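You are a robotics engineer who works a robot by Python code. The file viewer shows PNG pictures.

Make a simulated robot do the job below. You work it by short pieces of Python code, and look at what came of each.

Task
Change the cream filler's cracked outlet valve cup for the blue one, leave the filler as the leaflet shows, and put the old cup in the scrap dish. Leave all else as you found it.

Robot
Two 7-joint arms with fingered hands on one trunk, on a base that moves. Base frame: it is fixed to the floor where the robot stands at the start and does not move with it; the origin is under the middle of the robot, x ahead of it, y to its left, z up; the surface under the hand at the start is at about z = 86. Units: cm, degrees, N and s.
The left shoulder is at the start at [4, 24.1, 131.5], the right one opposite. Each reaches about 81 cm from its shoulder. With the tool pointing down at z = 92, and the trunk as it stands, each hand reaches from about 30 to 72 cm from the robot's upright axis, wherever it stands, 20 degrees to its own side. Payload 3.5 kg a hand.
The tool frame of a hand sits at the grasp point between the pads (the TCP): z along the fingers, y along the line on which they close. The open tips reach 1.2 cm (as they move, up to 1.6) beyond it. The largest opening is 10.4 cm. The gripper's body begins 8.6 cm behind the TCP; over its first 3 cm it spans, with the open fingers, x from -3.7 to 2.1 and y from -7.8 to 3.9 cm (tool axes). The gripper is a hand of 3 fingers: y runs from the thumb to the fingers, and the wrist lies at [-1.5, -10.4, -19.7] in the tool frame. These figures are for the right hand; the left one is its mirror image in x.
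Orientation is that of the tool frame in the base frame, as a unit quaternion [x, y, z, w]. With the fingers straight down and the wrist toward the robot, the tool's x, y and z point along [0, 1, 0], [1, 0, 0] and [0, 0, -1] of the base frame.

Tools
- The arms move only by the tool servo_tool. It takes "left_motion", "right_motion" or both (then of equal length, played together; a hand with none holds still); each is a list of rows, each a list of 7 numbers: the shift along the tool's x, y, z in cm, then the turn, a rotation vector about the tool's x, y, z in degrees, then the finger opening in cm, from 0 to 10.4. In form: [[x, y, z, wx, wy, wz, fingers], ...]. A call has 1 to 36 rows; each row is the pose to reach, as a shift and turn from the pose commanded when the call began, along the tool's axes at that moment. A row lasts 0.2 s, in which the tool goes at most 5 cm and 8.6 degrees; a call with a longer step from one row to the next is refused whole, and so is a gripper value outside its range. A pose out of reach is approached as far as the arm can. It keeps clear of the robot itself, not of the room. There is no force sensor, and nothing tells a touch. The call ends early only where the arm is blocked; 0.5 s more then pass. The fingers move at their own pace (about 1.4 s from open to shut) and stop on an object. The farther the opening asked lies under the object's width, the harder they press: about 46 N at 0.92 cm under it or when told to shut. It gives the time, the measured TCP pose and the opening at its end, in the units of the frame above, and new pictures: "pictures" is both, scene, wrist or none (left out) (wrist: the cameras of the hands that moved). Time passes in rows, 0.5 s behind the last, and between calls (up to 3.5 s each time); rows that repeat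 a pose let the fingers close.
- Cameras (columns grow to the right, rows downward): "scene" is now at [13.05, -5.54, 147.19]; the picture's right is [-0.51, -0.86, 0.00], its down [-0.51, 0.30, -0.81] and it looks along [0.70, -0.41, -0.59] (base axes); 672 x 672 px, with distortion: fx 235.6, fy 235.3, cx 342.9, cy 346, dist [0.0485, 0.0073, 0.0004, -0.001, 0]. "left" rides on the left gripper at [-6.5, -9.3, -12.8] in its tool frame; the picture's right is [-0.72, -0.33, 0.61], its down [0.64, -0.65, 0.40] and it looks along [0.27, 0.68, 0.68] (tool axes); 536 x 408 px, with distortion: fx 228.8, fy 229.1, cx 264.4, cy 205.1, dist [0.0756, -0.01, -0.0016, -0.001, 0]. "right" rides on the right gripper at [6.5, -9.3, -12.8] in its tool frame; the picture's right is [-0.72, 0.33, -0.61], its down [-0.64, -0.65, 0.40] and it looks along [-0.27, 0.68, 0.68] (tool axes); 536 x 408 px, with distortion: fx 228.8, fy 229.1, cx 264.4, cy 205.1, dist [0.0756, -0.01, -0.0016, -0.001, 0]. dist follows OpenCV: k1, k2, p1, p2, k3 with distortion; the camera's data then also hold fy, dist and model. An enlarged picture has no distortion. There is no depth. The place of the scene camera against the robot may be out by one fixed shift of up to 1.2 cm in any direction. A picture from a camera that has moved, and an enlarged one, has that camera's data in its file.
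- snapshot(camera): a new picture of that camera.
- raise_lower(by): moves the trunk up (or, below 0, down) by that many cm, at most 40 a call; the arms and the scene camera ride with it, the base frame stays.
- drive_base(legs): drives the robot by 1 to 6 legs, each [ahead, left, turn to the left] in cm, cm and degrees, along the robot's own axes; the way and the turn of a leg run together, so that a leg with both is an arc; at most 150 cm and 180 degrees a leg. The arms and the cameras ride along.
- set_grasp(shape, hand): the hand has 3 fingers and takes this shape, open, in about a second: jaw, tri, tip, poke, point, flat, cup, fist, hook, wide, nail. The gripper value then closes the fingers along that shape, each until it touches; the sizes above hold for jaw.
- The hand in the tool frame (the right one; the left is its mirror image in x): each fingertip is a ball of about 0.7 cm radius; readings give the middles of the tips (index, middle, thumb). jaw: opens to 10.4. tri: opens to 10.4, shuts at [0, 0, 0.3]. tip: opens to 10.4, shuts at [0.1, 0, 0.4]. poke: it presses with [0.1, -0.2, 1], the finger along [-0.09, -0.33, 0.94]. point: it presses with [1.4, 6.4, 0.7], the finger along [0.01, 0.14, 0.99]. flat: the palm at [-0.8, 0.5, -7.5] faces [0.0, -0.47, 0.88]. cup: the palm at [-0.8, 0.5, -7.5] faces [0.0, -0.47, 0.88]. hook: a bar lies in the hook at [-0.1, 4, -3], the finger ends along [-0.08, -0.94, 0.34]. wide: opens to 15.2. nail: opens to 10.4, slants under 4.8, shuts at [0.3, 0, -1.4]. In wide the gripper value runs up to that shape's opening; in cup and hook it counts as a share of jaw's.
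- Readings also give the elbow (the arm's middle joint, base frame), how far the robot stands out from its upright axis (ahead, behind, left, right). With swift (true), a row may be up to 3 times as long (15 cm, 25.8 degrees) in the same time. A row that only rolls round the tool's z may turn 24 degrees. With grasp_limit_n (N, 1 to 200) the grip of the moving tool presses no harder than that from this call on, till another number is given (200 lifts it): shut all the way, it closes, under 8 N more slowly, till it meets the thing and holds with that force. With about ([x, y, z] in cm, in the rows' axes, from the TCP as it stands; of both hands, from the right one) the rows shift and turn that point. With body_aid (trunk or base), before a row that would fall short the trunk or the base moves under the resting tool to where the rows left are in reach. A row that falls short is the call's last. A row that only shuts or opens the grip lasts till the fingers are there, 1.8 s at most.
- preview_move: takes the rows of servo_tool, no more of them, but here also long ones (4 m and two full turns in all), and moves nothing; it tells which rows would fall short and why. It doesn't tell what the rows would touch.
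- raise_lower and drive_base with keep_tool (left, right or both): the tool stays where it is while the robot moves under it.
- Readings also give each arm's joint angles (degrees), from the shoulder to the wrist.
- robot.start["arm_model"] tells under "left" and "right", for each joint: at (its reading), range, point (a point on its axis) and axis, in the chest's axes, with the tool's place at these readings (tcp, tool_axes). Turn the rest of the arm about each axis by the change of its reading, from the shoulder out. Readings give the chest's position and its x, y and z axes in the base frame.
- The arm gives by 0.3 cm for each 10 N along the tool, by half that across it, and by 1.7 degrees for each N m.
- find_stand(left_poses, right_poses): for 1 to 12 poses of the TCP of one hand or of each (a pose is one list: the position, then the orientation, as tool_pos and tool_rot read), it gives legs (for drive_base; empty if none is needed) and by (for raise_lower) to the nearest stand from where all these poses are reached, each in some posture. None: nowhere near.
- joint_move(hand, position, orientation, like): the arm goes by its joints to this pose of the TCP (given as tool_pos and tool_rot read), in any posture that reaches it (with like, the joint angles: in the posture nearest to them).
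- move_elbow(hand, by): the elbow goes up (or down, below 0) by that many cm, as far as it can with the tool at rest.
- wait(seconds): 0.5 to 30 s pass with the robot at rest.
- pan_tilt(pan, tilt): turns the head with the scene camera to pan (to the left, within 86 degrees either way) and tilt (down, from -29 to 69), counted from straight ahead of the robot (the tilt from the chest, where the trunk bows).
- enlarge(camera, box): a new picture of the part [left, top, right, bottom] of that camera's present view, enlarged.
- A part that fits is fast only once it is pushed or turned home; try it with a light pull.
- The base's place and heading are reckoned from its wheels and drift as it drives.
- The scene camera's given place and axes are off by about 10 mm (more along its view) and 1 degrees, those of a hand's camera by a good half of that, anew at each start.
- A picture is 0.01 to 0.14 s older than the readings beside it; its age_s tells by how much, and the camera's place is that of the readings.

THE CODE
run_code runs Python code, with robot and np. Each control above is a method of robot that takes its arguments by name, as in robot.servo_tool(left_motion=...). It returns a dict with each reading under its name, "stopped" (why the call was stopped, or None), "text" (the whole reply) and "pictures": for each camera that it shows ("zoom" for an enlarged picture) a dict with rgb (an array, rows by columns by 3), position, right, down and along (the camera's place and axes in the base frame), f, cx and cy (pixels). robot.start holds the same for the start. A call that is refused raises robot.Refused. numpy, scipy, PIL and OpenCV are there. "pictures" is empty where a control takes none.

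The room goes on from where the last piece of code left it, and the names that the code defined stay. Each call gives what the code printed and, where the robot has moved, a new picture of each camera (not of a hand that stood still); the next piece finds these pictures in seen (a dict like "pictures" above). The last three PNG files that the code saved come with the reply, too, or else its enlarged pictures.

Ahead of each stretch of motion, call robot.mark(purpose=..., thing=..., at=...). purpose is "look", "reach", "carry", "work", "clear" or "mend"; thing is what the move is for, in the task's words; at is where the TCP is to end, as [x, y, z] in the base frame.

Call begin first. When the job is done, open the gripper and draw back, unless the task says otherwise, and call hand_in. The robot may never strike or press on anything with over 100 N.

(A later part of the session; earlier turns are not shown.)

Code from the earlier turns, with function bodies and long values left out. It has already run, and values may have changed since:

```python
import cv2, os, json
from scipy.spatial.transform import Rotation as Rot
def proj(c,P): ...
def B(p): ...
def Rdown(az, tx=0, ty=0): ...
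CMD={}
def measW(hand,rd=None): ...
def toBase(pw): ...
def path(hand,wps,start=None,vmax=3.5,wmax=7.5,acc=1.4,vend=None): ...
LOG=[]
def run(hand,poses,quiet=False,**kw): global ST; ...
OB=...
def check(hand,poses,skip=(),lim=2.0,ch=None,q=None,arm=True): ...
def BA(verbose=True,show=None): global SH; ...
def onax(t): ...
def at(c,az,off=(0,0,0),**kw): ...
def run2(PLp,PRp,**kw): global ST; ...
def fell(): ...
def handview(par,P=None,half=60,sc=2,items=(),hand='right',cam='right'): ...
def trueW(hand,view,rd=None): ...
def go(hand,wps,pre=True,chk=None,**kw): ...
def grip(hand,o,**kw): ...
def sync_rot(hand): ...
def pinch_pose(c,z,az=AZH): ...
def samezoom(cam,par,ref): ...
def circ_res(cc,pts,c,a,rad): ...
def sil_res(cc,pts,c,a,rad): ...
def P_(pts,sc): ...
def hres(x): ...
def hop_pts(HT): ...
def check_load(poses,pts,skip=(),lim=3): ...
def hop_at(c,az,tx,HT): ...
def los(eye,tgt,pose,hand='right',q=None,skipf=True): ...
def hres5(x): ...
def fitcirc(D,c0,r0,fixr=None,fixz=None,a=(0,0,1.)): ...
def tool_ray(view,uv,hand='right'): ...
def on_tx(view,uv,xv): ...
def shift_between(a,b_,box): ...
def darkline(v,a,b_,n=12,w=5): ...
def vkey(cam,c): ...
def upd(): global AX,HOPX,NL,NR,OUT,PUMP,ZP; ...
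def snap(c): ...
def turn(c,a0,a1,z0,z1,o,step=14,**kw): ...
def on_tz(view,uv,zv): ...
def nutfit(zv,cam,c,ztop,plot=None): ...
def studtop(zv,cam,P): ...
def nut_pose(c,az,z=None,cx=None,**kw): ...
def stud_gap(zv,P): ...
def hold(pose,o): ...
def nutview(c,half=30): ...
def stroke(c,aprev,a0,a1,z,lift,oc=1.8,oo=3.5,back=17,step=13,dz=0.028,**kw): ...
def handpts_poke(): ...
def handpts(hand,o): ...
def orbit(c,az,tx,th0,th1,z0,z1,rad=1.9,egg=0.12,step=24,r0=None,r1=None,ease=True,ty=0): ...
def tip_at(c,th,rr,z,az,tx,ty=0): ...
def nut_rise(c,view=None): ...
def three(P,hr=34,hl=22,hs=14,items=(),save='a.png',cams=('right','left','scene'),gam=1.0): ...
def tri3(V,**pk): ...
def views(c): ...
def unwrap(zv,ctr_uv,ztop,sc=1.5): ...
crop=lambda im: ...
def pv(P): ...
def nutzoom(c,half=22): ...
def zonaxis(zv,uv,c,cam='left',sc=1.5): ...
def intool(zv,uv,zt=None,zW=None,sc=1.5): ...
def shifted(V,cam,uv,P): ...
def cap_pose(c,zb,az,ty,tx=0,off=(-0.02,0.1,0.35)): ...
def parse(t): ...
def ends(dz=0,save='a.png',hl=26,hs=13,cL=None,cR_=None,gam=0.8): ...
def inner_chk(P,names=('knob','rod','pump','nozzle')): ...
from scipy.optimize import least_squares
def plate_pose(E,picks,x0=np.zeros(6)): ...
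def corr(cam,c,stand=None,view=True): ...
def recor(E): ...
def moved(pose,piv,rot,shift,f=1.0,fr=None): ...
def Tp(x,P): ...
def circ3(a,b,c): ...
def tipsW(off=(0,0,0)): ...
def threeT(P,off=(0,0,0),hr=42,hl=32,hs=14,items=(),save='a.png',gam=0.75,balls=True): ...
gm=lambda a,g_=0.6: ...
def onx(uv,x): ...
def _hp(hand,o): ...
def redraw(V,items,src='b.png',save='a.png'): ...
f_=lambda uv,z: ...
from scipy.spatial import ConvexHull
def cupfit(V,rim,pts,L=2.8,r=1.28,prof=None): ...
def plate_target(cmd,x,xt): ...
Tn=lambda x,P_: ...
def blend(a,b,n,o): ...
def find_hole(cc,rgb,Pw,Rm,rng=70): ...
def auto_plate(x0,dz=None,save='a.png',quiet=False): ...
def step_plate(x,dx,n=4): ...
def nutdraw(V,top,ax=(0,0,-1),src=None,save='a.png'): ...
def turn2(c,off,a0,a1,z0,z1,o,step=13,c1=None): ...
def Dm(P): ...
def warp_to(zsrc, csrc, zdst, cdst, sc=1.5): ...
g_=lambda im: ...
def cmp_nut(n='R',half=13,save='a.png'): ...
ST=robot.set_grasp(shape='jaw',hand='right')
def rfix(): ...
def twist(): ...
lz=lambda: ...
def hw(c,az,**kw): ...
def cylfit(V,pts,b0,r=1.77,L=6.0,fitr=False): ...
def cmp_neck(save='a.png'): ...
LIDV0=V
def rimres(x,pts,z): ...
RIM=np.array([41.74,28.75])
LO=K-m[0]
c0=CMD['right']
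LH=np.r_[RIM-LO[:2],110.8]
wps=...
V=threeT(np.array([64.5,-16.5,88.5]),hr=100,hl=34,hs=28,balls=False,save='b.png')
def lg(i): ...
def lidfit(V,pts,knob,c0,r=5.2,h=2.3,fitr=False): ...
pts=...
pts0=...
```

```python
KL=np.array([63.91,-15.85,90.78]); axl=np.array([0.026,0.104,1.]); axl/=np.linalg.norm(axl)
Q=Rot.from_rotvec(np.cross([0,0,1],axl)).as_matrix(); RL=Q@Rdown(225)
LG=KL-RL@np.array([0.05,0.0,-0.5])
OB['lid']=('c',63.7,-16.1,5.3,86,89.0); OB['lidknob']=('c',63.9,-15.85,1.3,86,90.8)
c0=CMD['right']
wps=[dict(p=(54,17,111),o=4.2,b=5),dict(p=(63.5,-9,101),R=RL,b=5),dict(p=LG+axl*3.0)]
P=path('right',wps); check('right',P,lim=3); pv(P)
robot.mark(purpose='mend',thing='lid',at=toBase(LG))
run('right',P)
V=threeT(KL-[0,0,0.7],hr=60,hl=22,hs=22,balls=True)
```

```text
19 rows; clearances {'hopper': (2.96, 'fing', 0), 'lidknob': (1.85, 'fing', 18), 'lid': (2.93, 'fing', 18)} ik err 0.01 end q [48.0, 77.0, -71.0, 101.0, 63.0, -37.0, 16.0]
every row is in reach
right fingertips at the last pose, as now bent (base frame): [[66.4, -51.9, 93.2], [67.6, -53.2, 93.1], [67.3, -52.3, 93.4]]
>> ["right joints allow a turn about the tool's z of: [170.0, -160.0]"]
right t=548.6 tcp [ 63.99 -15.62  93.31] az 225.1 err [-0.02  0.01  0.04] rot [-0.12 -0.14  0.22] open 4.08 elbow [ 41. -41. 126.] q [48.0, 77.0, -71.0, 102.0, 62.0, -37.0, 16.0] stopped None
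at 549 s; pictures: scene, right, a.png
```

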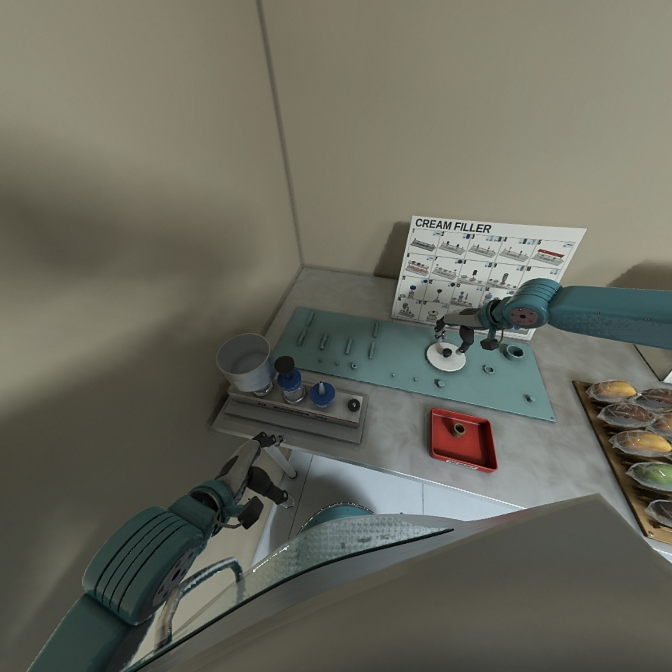

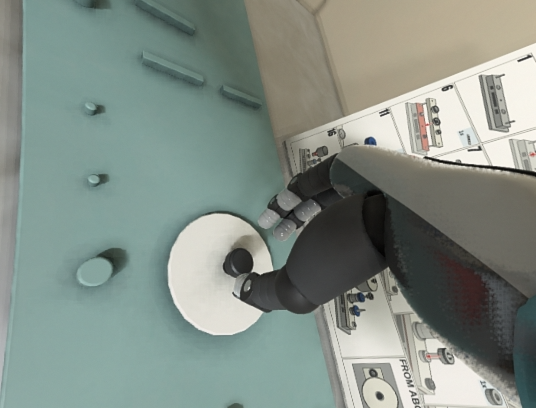

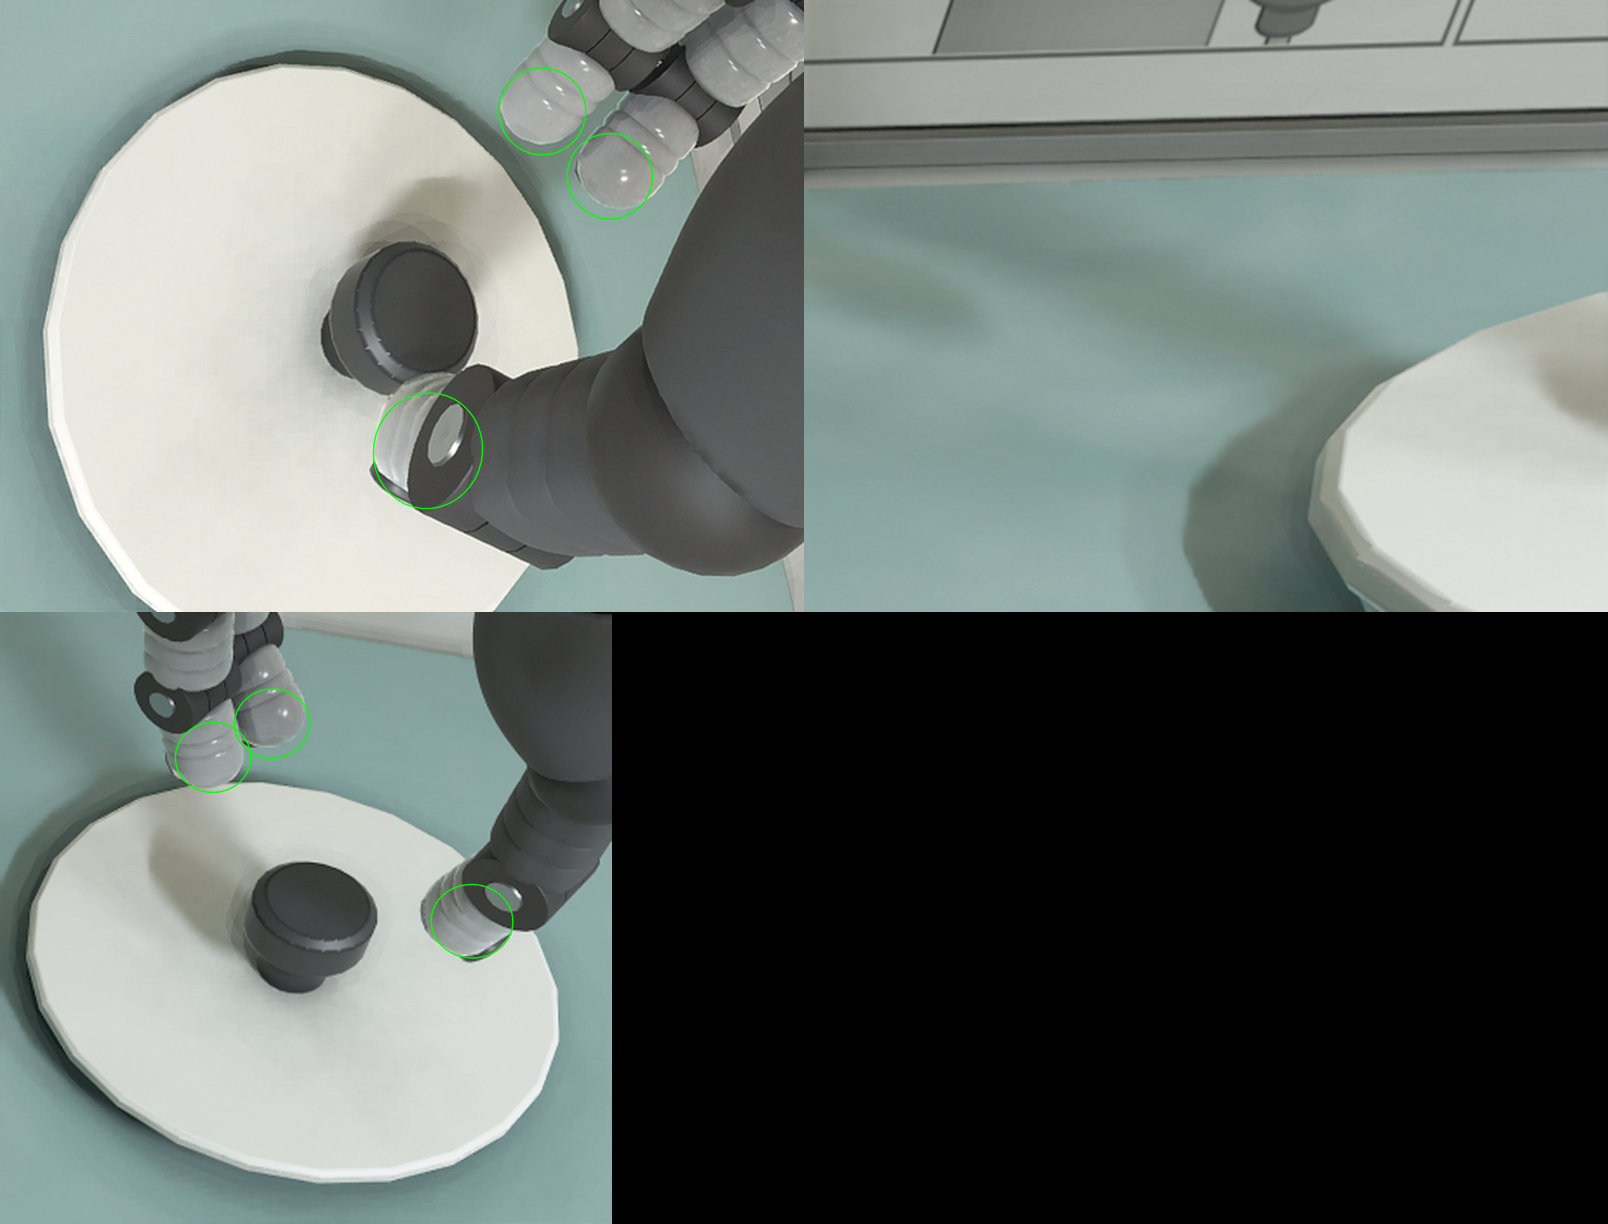

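```python
K2=tri3(V,right=(423,307),scene=(316,901))
m=measW('right'); print('knob in tool',(K2-m[0])@m[1])
for nm,r_,s_ in (('index',(541,107),(208,752)),('middle',(614,172),(272,714))):
    X=tri3(V,right=r_,scene=s_); print(nm,(X-m[0])@m[1])
print(ST['right_fingertips'])
pts={'scene':[(27,950),(55,862),(140,797),(250,782),(340,797),(415,835),(540,940),(559,1020),(540,1095),(455,1163),(360,1183),(245,1174),(115,1105),(45,1020)],
     'right':[(44,335),(62,240),(125,130),(225,76),(300,64),(400,86),(500,160),(560,262),(80,515),(52,425)]}
KL2,ln=lidfit(V,pts,{'scene':(316,901),'right':(423,307)},KL,r=5.14)
print((KL2-m[0])@m[1])
```

```text
tri [ 64.03 -15.89  90.6 ] [0.0, 0.0]
knob in tool [-0.06  0.08  2.73]
tri [ 65.65 -13.19  92.63] [0.04, 0.04]
index [0.57 2.94 0.38]
tri [ 66.74 -14.41  92.83] [0.05, 0.05]
middle [-1.08  2.83  0.28]
[[0.57, 2.82, 0.36], [-1.04, 2.76, 0.4], [0.0, -2.95, 0.3]]
knob top [ 64.03 -15.9   90.6 ] lean deg [1.53 5.33] dr 0.0 res [-0.5 -1.   2.7  1.1 -0.1 -8.   3.7  1.4  4.1 -0.  -1.4  3.2 -0.5 -0.9 -2.2 -0.9  3.9 -0.9 -0.5  0.5  2.5  2.9 -1.  -3.3  1.3 -1.1  0.9  0.7  0. ]
[-0.07  0.08  2.72]
at 549 s; pictures: none, as the robot has not moved
```

```python
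c0=CMD['right']; LG=m[0]+m[1]@np.array([-0.14,0.11,3.25]); print(LG)
robot.mark(purpose='mend',thing='lid',at=toBase(LG))
P=path('right',[dict(p=LG,v=1.5)])
run('right',P)
m=measW('right'); print('knob in tool',(KL2-m[0])@m[1])
```

```text
[ 64.09 -15.98  90.08]
>> ["right joints allow a turn about the tool's z of: [180.0, 0.0]"]
right t=549.8 tcp [ 63.96 -16.    90.06] az 225.2 err [-0.13 -0.01 -0.02] rot [-0.12 -0.14  0.31] open 4.08 elbow [ 41. -40. 124.] q [45.0, 74.0, -72.0, 97.0, 60.0, -33.0, 15.0] stopped None
knob in tool [-0.02  0.07 -0.55]
at 550 s; pictures: scene, right
```

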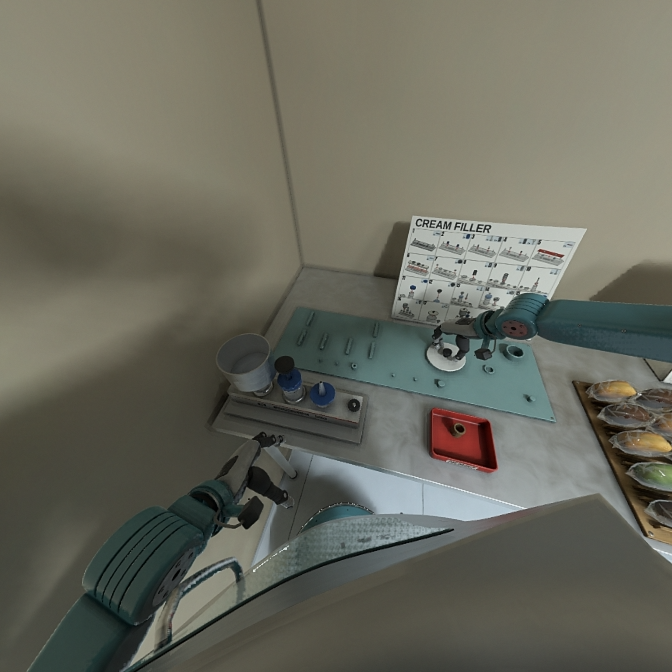

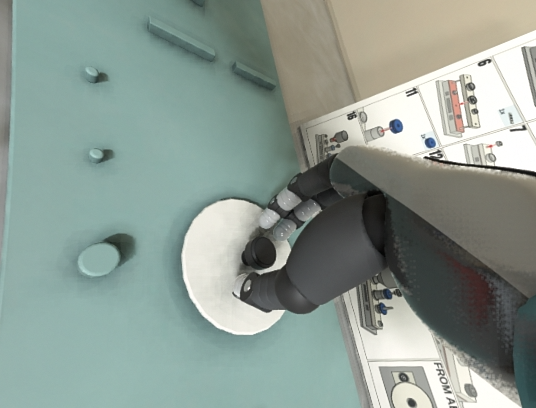

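```python
c0=CMD['right']; LG=c0[0]+c0[1]@np.array([-0.06,0.04,-0.16])
robot.mark(purpose='mend',thing='lid',at=toBase(LG))
run('right',[(LG,c0[1],3.0),(LG,c0[1],0)]+hold((LG,c0[1]),0)*3,grasp_limit_n=14)
print(ST['right_fingertips'])
V=threeT(KL2-[0,0,0.7],hr=60,hl=22,hs=22,balls=False)
```

```text
>> ["right joints allow a turn about the tool's z of: [180.0, 0.0]"]
right t=551.7 tcp [ 64.01 -15.92  90.34] az 225.1 err [-0.16  0.06  0.1 ] rot [-0.12 -0.14  0.22] open 1.65 elbow [ 41. -40. 124.] q [45.0, 74.0, -72.0, 97.0, 61.0, -33.0, 15.0] stopped None
[[0.71, 1.37, 0.35], [-1.07, 1.3, 0.37], [0.06, -1.79, 0.27]]
at 552 s; pictures: scene, right, a.png
```

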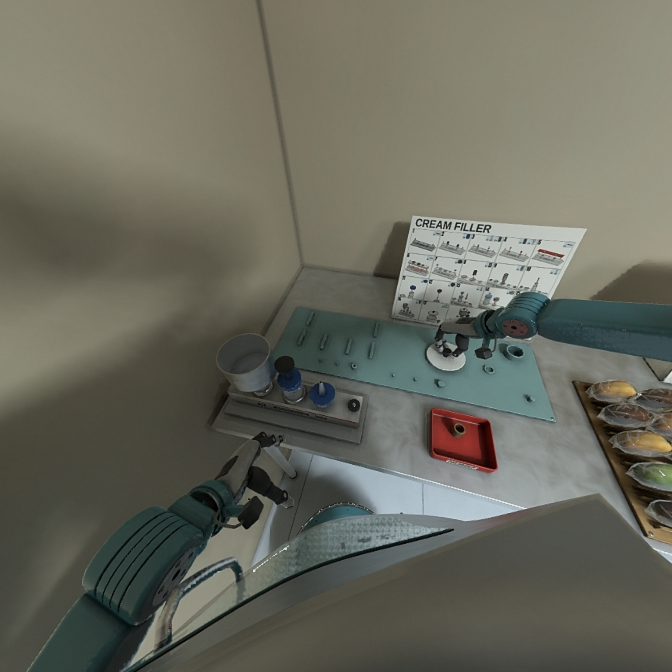

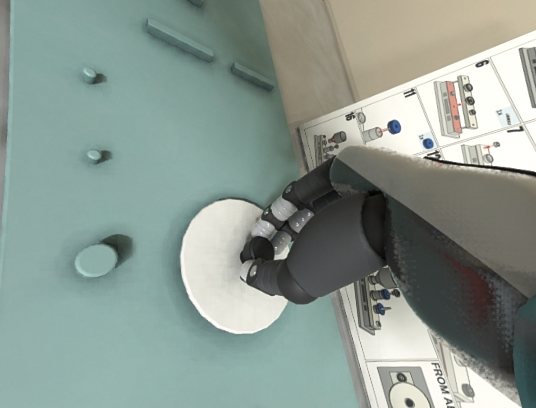

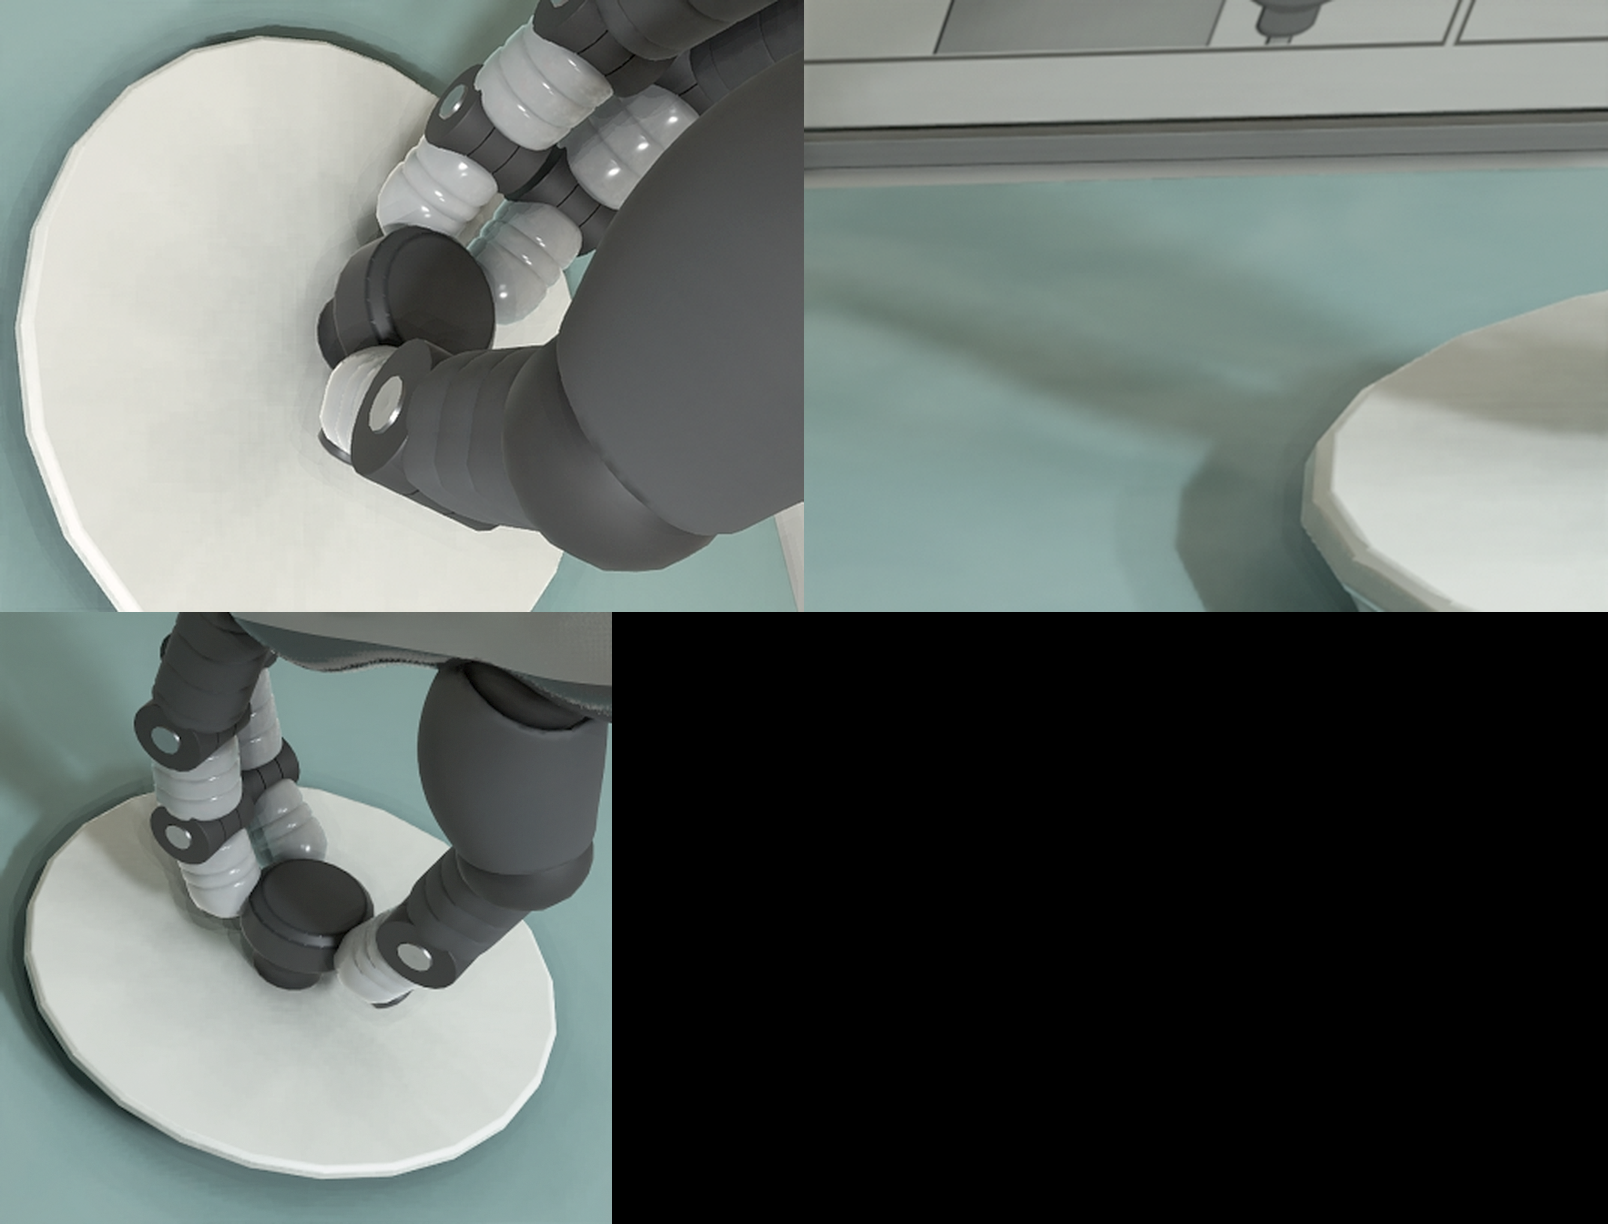

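```python
c0=CMD['right']; LIDV1=V; LIDm1=measW('right')
robot.mark(purpose='carry',thing='lid',at=toBase(np.r_[RIM,109.0]))
P=path('right',[dict(p=c0[0]+[0,0.05,1.0],v=0.7,b=0.5),dict(p=c0[0]+[0,0.1,2.6],R=Rdown(225),v=0.9)],acc=0.6)
run('right',P); print(len(P),ST['right_fingertips'])
V=threeT(KL2+[0,0,1.9],hr=70,hl=34,hs=24,balls=False)
```

```text
>> ["right joints allow a turn about the tool's z of: [0.0, 0.0]"]
right t=553.1 tcp [ 64.21 -15.76  92.95] az 225.0 err [0.04 0.12 0.11] rot [-0.23  0.04  0.02] open 1.48 elbow [ 40. -42. 126.] q [44.0, 79.0, -71.0, 100.0, 67.0, -27.0, 12.0] stopped None
5 [[0.67, 1.5, 0.42], [-1.07, 1.3, 0.37], [0.01, -1.67, 0.24]]
at 553 s; pictures: scene, right, a.png
```

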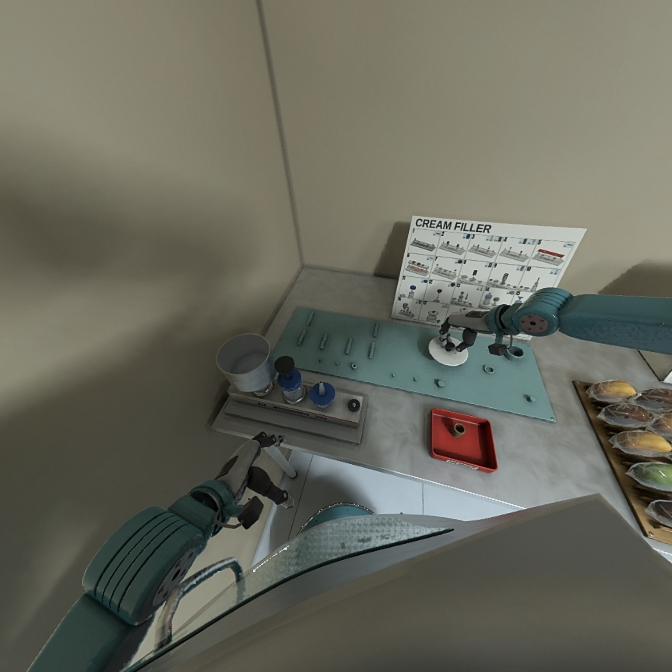

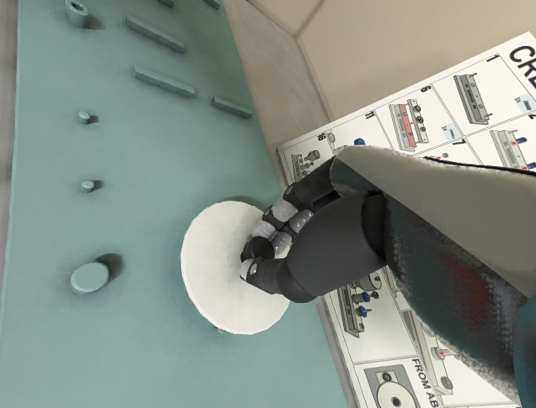

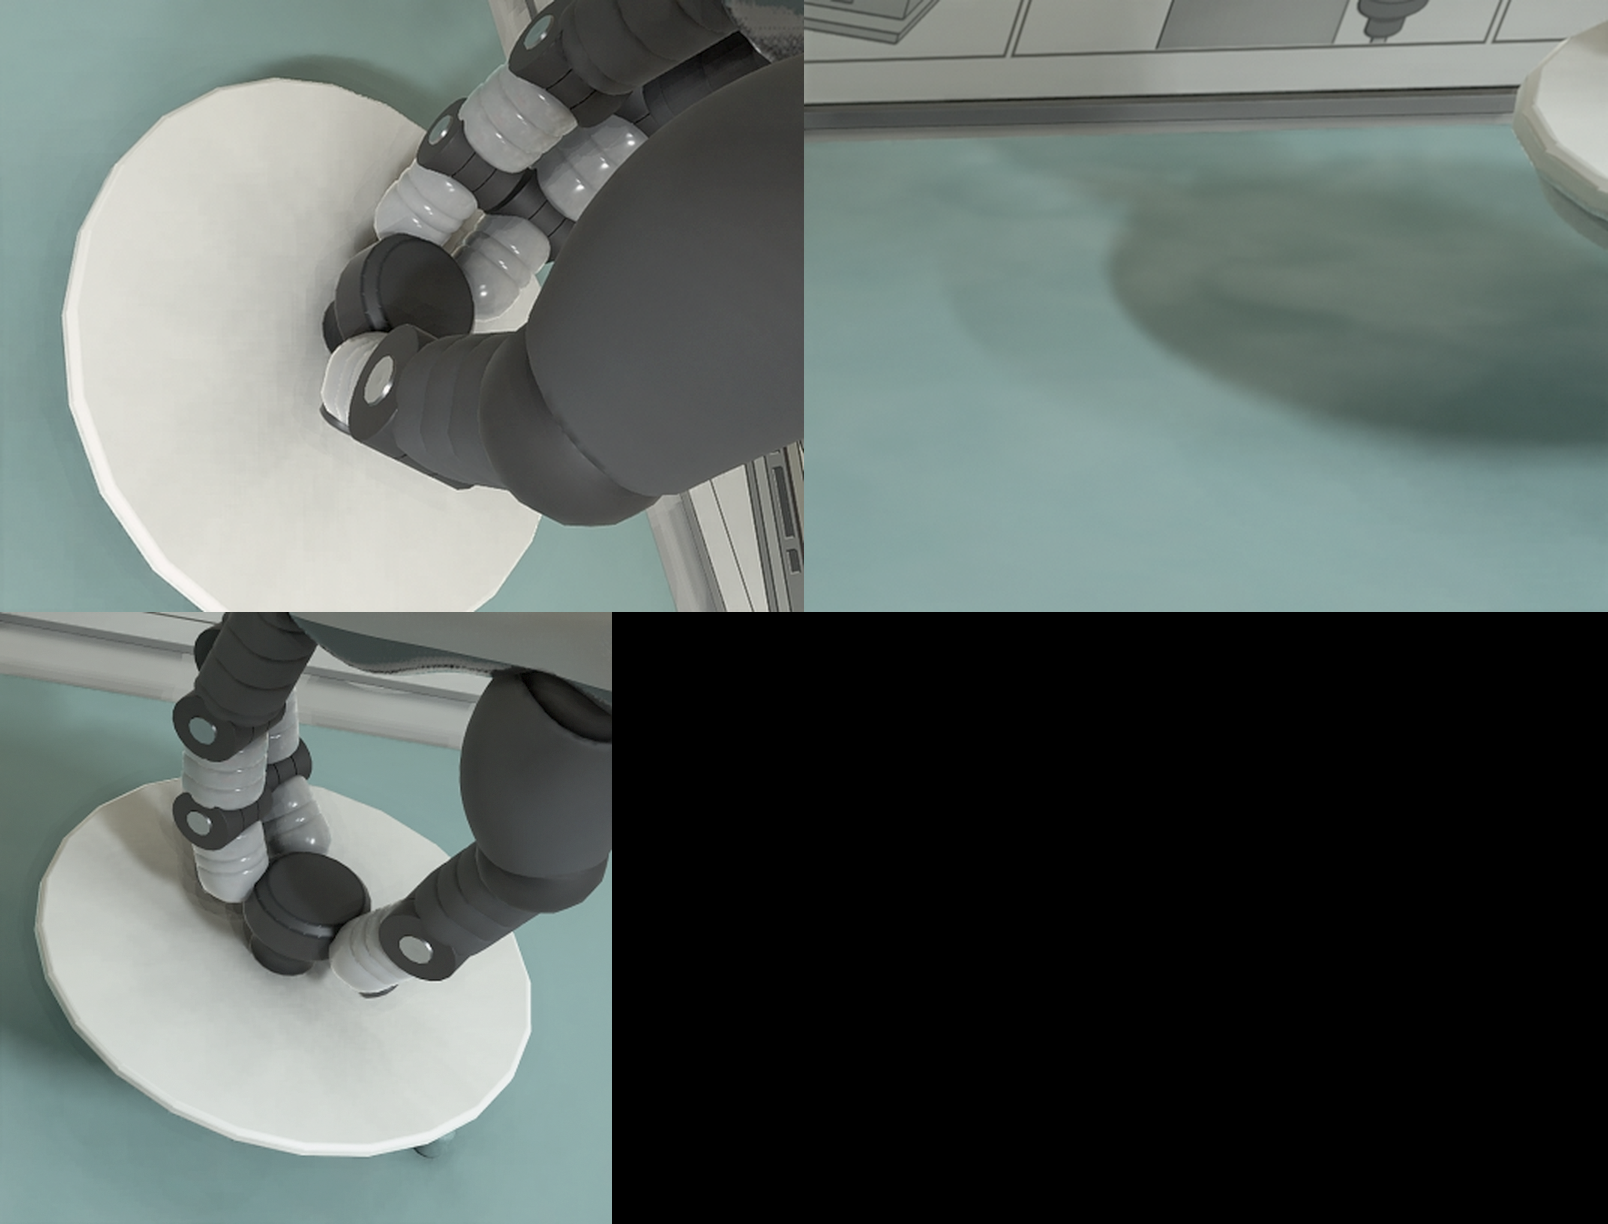

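```python
pts={'scene':[(36,925),(62,845),(140,785),(440,845),(525,945),(531,1020),(510,1085),(440,1135),(340,1157),(240,1140),(120,1075),(52,995)],
     'right':[(63,315),(80,225),(135,140),(215,88),(275,78),(360,98),(105,500),(70,410),(165,582),(525,560)]}
KL3,ln=lidfit(V,pts,{'scene':(316,889)},KL2+[0.1,0,2.6],r=5.14)
m=measW('right'); KT=(KL3-m[0])@m[1]; print('knob in tool',KT)
r0=seen['right']['rgb'].copy()
def lidshift(ra,rb):
    out=[]
    for (x,y) in ((183,265),(215,205),(220,328),(258,245),(245,270)):
        a=cv2.cvtColor(ra,cv2.COLOR_RGB2GRAY).astype('f4'); b=cv2.cvtColor(rb,cv2.COLOR_RGB2GRAY).astype('f4')
        p1,st,er=cv2.calcOpticalFlowPyrLK(a.astype('u1'),b.astype('u1'),np.array([[[x,y]]],'f4'),None,winSize=(21,21),maxLevel=1)
        out.append((p1[0,0]-[x,y]).round(2).tolist())
    print(out)
lidshift(r0,snap('right')['rgb'])
```

```text
knob top [ 64.12 -15.79  93.24] lean deg [-0.67  2.62] dr 0.0 res [ 1.2  0.9  3.1 -1.6  3.2 -2.1  3.7 -1.9  0.2 -1.8 -2.3  1.6 -1.1  0.2  0.4  1.   0.6 -2.6 -0.3  0.   0.8  0.3  0.2 -2.5  0. ]
knob in tool [ 0.05 -0.09 -0.29]
[[-0.14, 1.43], [0.59, -0.5], [-0.16, 0.18], [0.22, 0.23], [0.1, -0.08]]
at 553 s; pictures: none, as the robot has not moved
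```

```python
LO=KL3-m[0]; LH=np.r_[RIM-LO[:2],111.1]
t=np.linspace(0,2*np.pi,24)
LIDP=np.vstack([KT+np.c_[r*np.cos(t),r*np.sin(t),h+0*t] for r,h in ((5.2,2.3),(5.2,2.6),(4.65,3.36),(2.5,3.36))])
c0=CMD['right']
wps=[dict(p=(63.5,-11,99),b=4,v=2.6),dict(p=(61.5,0,105),b=5,v=2.8),dict(p=(53.5,18,112.7),b=5,v=2.8),dict(p=LH+[0,0,2.1],b=2.5,v=2.6),dict(p=LH,v=1.0)]
P=path('right',wps,acc=0.7)
check('right',P,skip=('lid','lidknob'),lim=3); check_load(P[1:],LIDP,skip=('lid','lidknob'))
robot.mark(purpose='carry',thing='lid',at=toBase(np.r_[LH[:2],109.0]))
go('right',wps,acc=0.7); print(ST['right_fingertips'])
V=threeT(np.array([41.74,28.75,107.8]),hr=100,hl=72,hs=36,balls=False,save='b.png')
```

```text
26 rows; clearances {} ik err 0.01 end q [76.0, 4.0, -74.0, 100.0, 40.0, -94.0, 68.0]
load clearances {'hopper': (1.23, 24), 'knob': (2.44, 24)}
>> ["right joints allow a turn about the tool's z of: [80.0, -130.0]"]
right t=558.8 tcp [ 41.73  28.88 111.03] az 225.0 err [-0.1   0.1  -0.07] rot [-0.23  0.04  0.02] open 1.45 elbow [ 47.  -4. 124.] q [77.0, 4.0, -75.0, 100.0, 41.0, -94.0, 69.0] stopped None
[[0.61, 1.37, 0.27], [-1.27, 1.28, 0.43], [0.01, -1.67, 0.24]]
at 559 s; pictures: scene, right, b.png
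```

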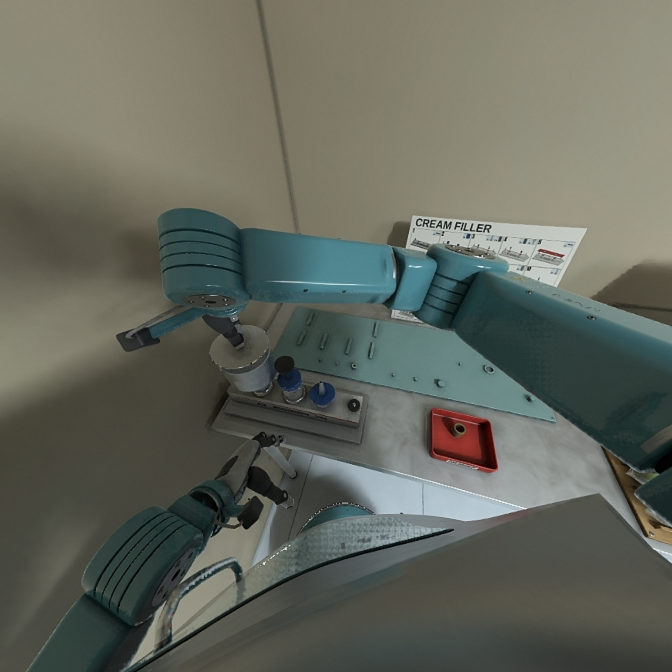

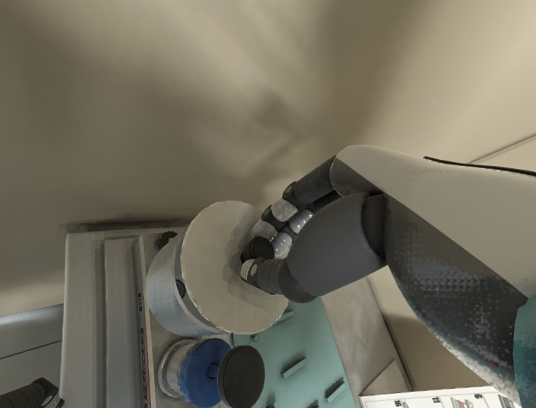

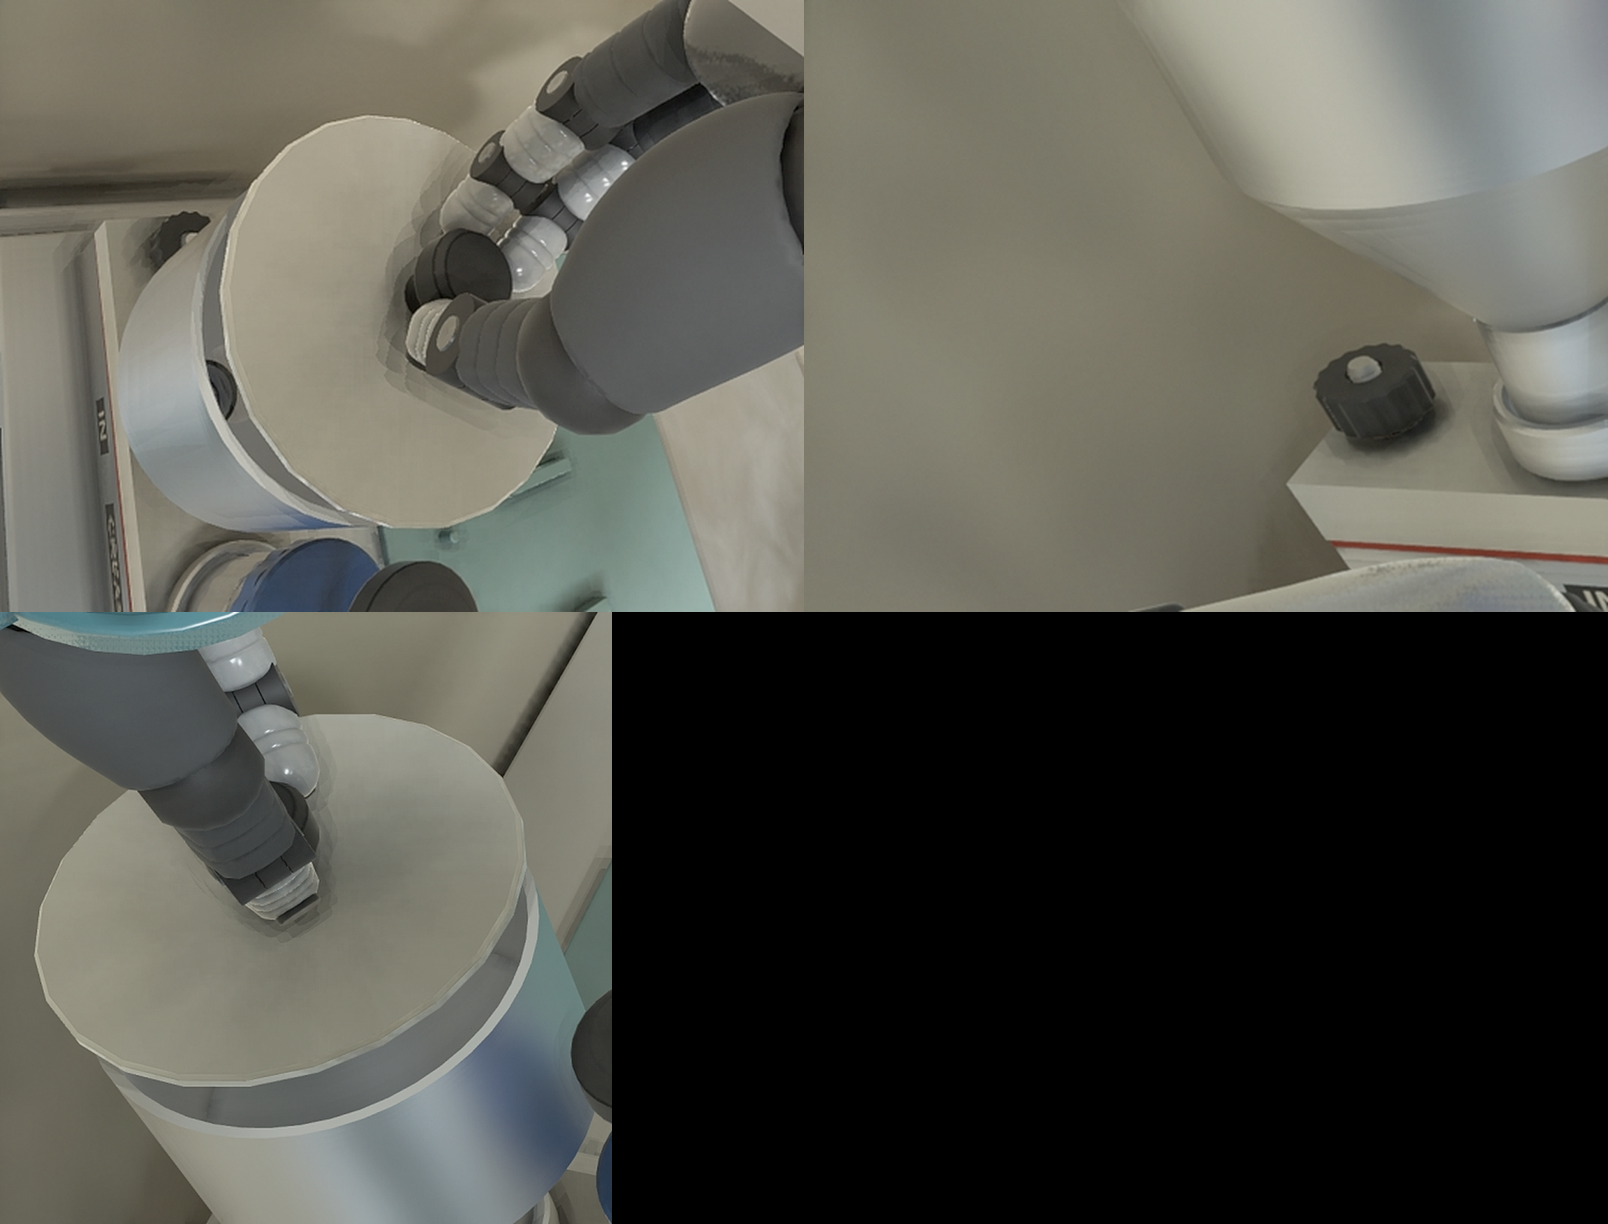

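```python
pts={'scene':[(35,955),(47,900),(83,838),(135,790),(315,715),(375,714),(440,732),(492,765),(519,810),(526,870),(500,935),(440,1005),(370,1048),(260,1084),(180,1085),(110,1062),(55,1010)],
     'right':[(220,295),(228,230),(255,178),(295,138),(335,120),(370,115),(410,121),(455,141),(226,360),(250,425),(290,480),(335,513),(400,528),(450,526),(500,503),(540,467),(556,432)]}
m=measW('right'); K0=m[0]+m[1]@KT; print('expected',K0)
Ka,la=lidfit(V,pts,{},K0,r=5.14)
Kb,lb=lidfit(V,pts,{},K0,r=5.14,fitr=True)
Kc,lc=lidfit(V,{'scene':pts['scene']},{},K0,r=5.14)
Kd,ld=lidfit(V,{'right':pts['right']},{},K0,r=5.14)
for K_,l_ in ((Ka,la),(Kb,lb),(Kc,lc),(Kd,ld)): print('spigot centre',K_-3.0*np.r_[l_,1])
redraw(V,[(tuple(RIM),[(5.0,106.75),(4.76,106.75)])],'b.png','a.png')
```

```text
expected [ 41.64  28.85 111.32]
knob top [ 41.86  28.81 111.32] lean deg [0.77 1.56] dr 0.0 res [ 2.7 -0.8 -1.  -2.5  1.   1.6 -0.4  2.1  2.5  2.7 -0.5 -0.  -2.2 -0.6 -0.4 -1.4 -0.8 -0.1  1.8  1.7  2.7  2.4  2.2  1.1 -0.   1.   2.2  3.3  2.7 -1.4 -1.2
 -2.1  0.2 -1.2  0. ]
knob top [ 41.92  28.86 111.26] lean deg [1.17 1.96] dr 0.0418505464467747 res [ 1.7 -1.1 -0.5 -1.7  1.4  1.5 -1.5  0.3  0.4  1.  -1.3  0.  -1.9 -0.4 -0.7 -2.4 -2.2 -0.5  0.9  0.6  1.5  1.4  1.5  0.7 -0.1  1.   2.5  3.8  3.3 -1.  -0.9
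 -2.1  0.2 -1.2  0.2]
knob top [ 41.79  28.69 111.51] lean deg [1.26 2.01] dr 0.0 res [ 2.5 -0.6 -0.2 -1.5  1.3  1.3 -1.8 -0.1  0.   1.  -0.9  0.8 -0.9  0.8  0.6 -1.1 -1.   0. ]
knob top [ 41.79  28.8  111.37] lean deg [0.85 0.77] dr 0.0 res [-1.8  0.  -0.1  0.9  0.6  0.5 -0.4 -1.2 -0.8  0.5  1.7  1.6 -1.8 -0.9 -1.   1.8  0.4  0. ]
spigot centre [ 41.82  28.72 108.32]
spigot centre [ 41.86  28.76 108.26]
spigot centre [ 41.72  28.58 108.51]
spigot centre [ 41.74  28.76 108.37]
at 559 s; pictures: a.png
```

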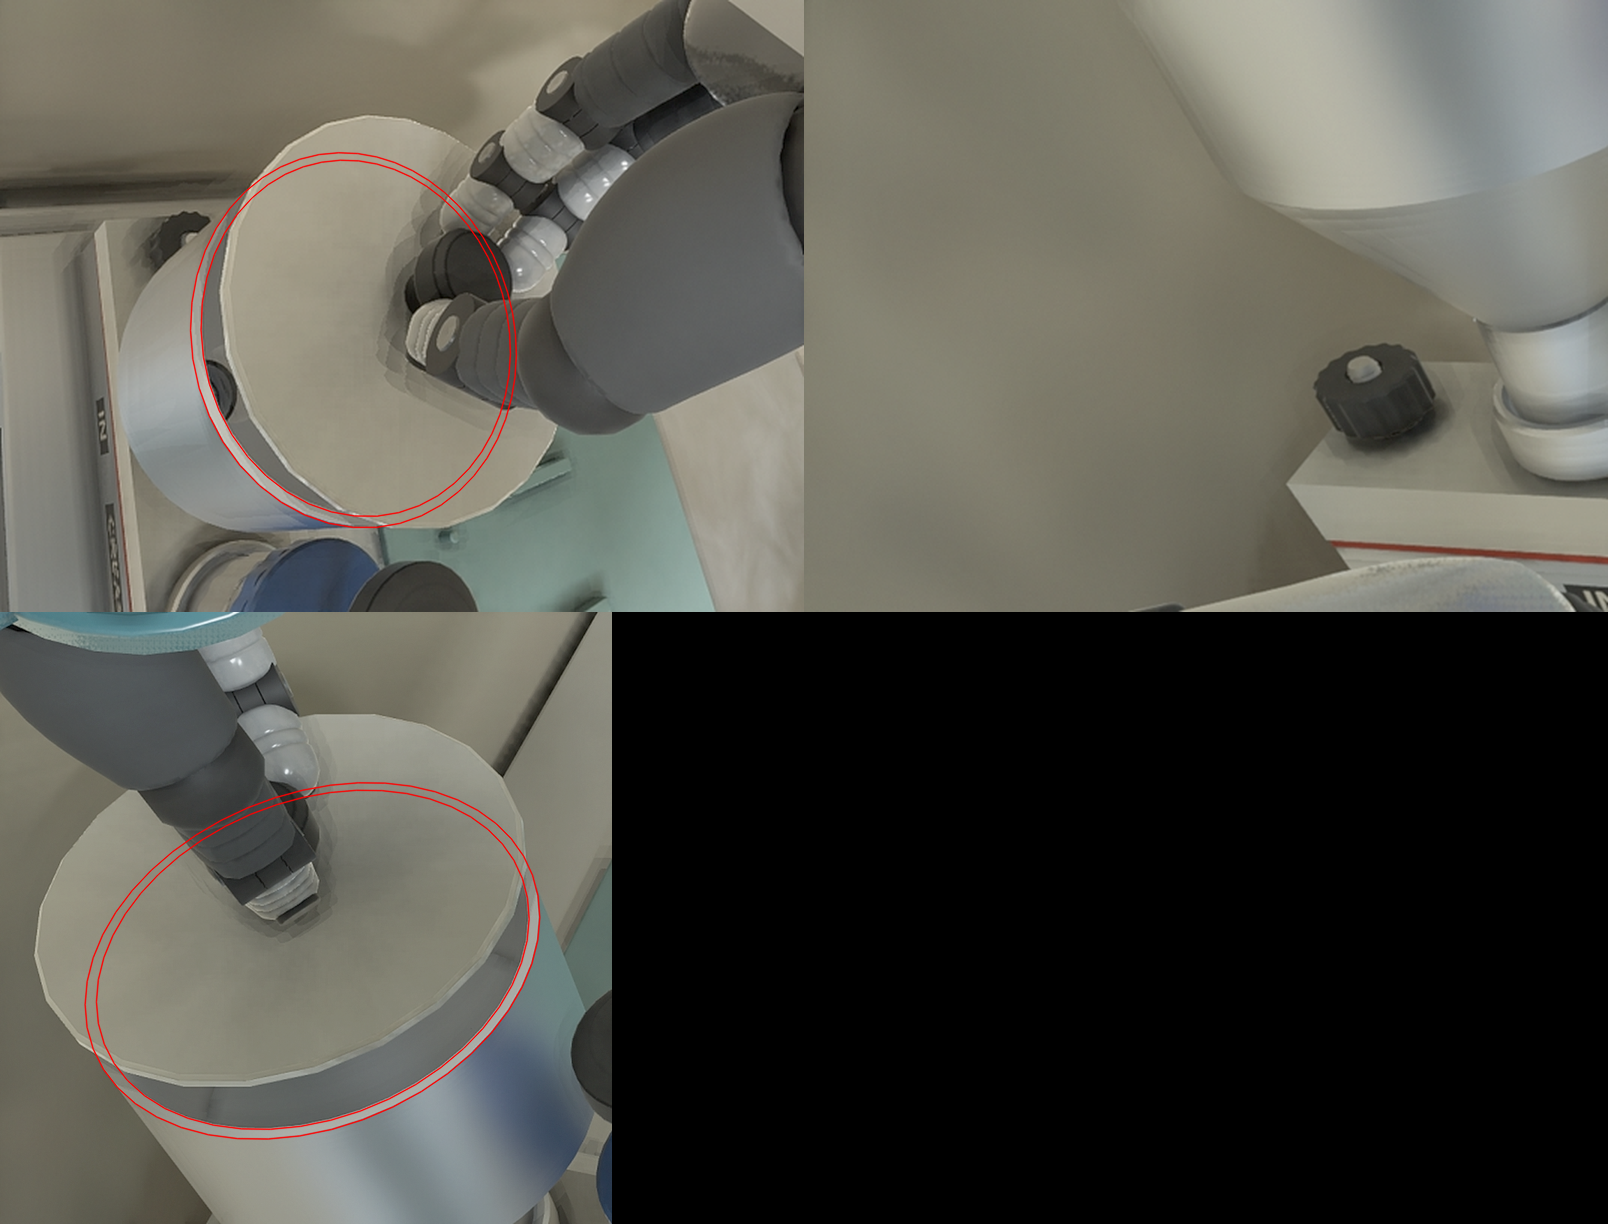

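```python
c0=CMD['right']; piv=np.array([41.78,28.71,108.35])
A=moved(c0,piv,np.array([1.4,-0.8,0]),[-0.04,0.04,-0.6]); Bp=(A[0]+np.array([0,0,-1.05]),A[1])
robot.mark(purpose='carry',thing='lid',at=toBase(Bp[0]+[0,0,-0.4]))
run('right',blend(c0,A,2,0)+blend(A,Bp,4,0)); print(ST['right_fingertips'])
V=threeT(np.array([41.74,28.75,107.8]),hr=100,hl=72,hs=36,balls=False,save='b.png')
lidshift(r0,snap('right')['rgb'])
```

```text
>> ["right joints allow a turn about the tool's z of: [80.0, -140.0]"]
right t=560.3 tcp [ 41.55  28.8  109.44] az 225.0 err [-0.21  0.05 -0.01] rot [-0.15 -0.01  0.02] open 1.46 elbow [ 46.  -5. 123.] q [75.0, 5.0, -77.0, 101.0, 37.0, -92.0, 70.0] stopped None
[[0.55, 1.21, 0.28], [-1.1, 1.07, 0.28], [0.0, -1.61, 0.29]]
[[142.11, -157.75], [-63.45, 163.02], [162.08, -60.12], [-7.62, -3.35], [-35.82, 20.74]]
at 560 s; pictures: scene, right, b.png
```

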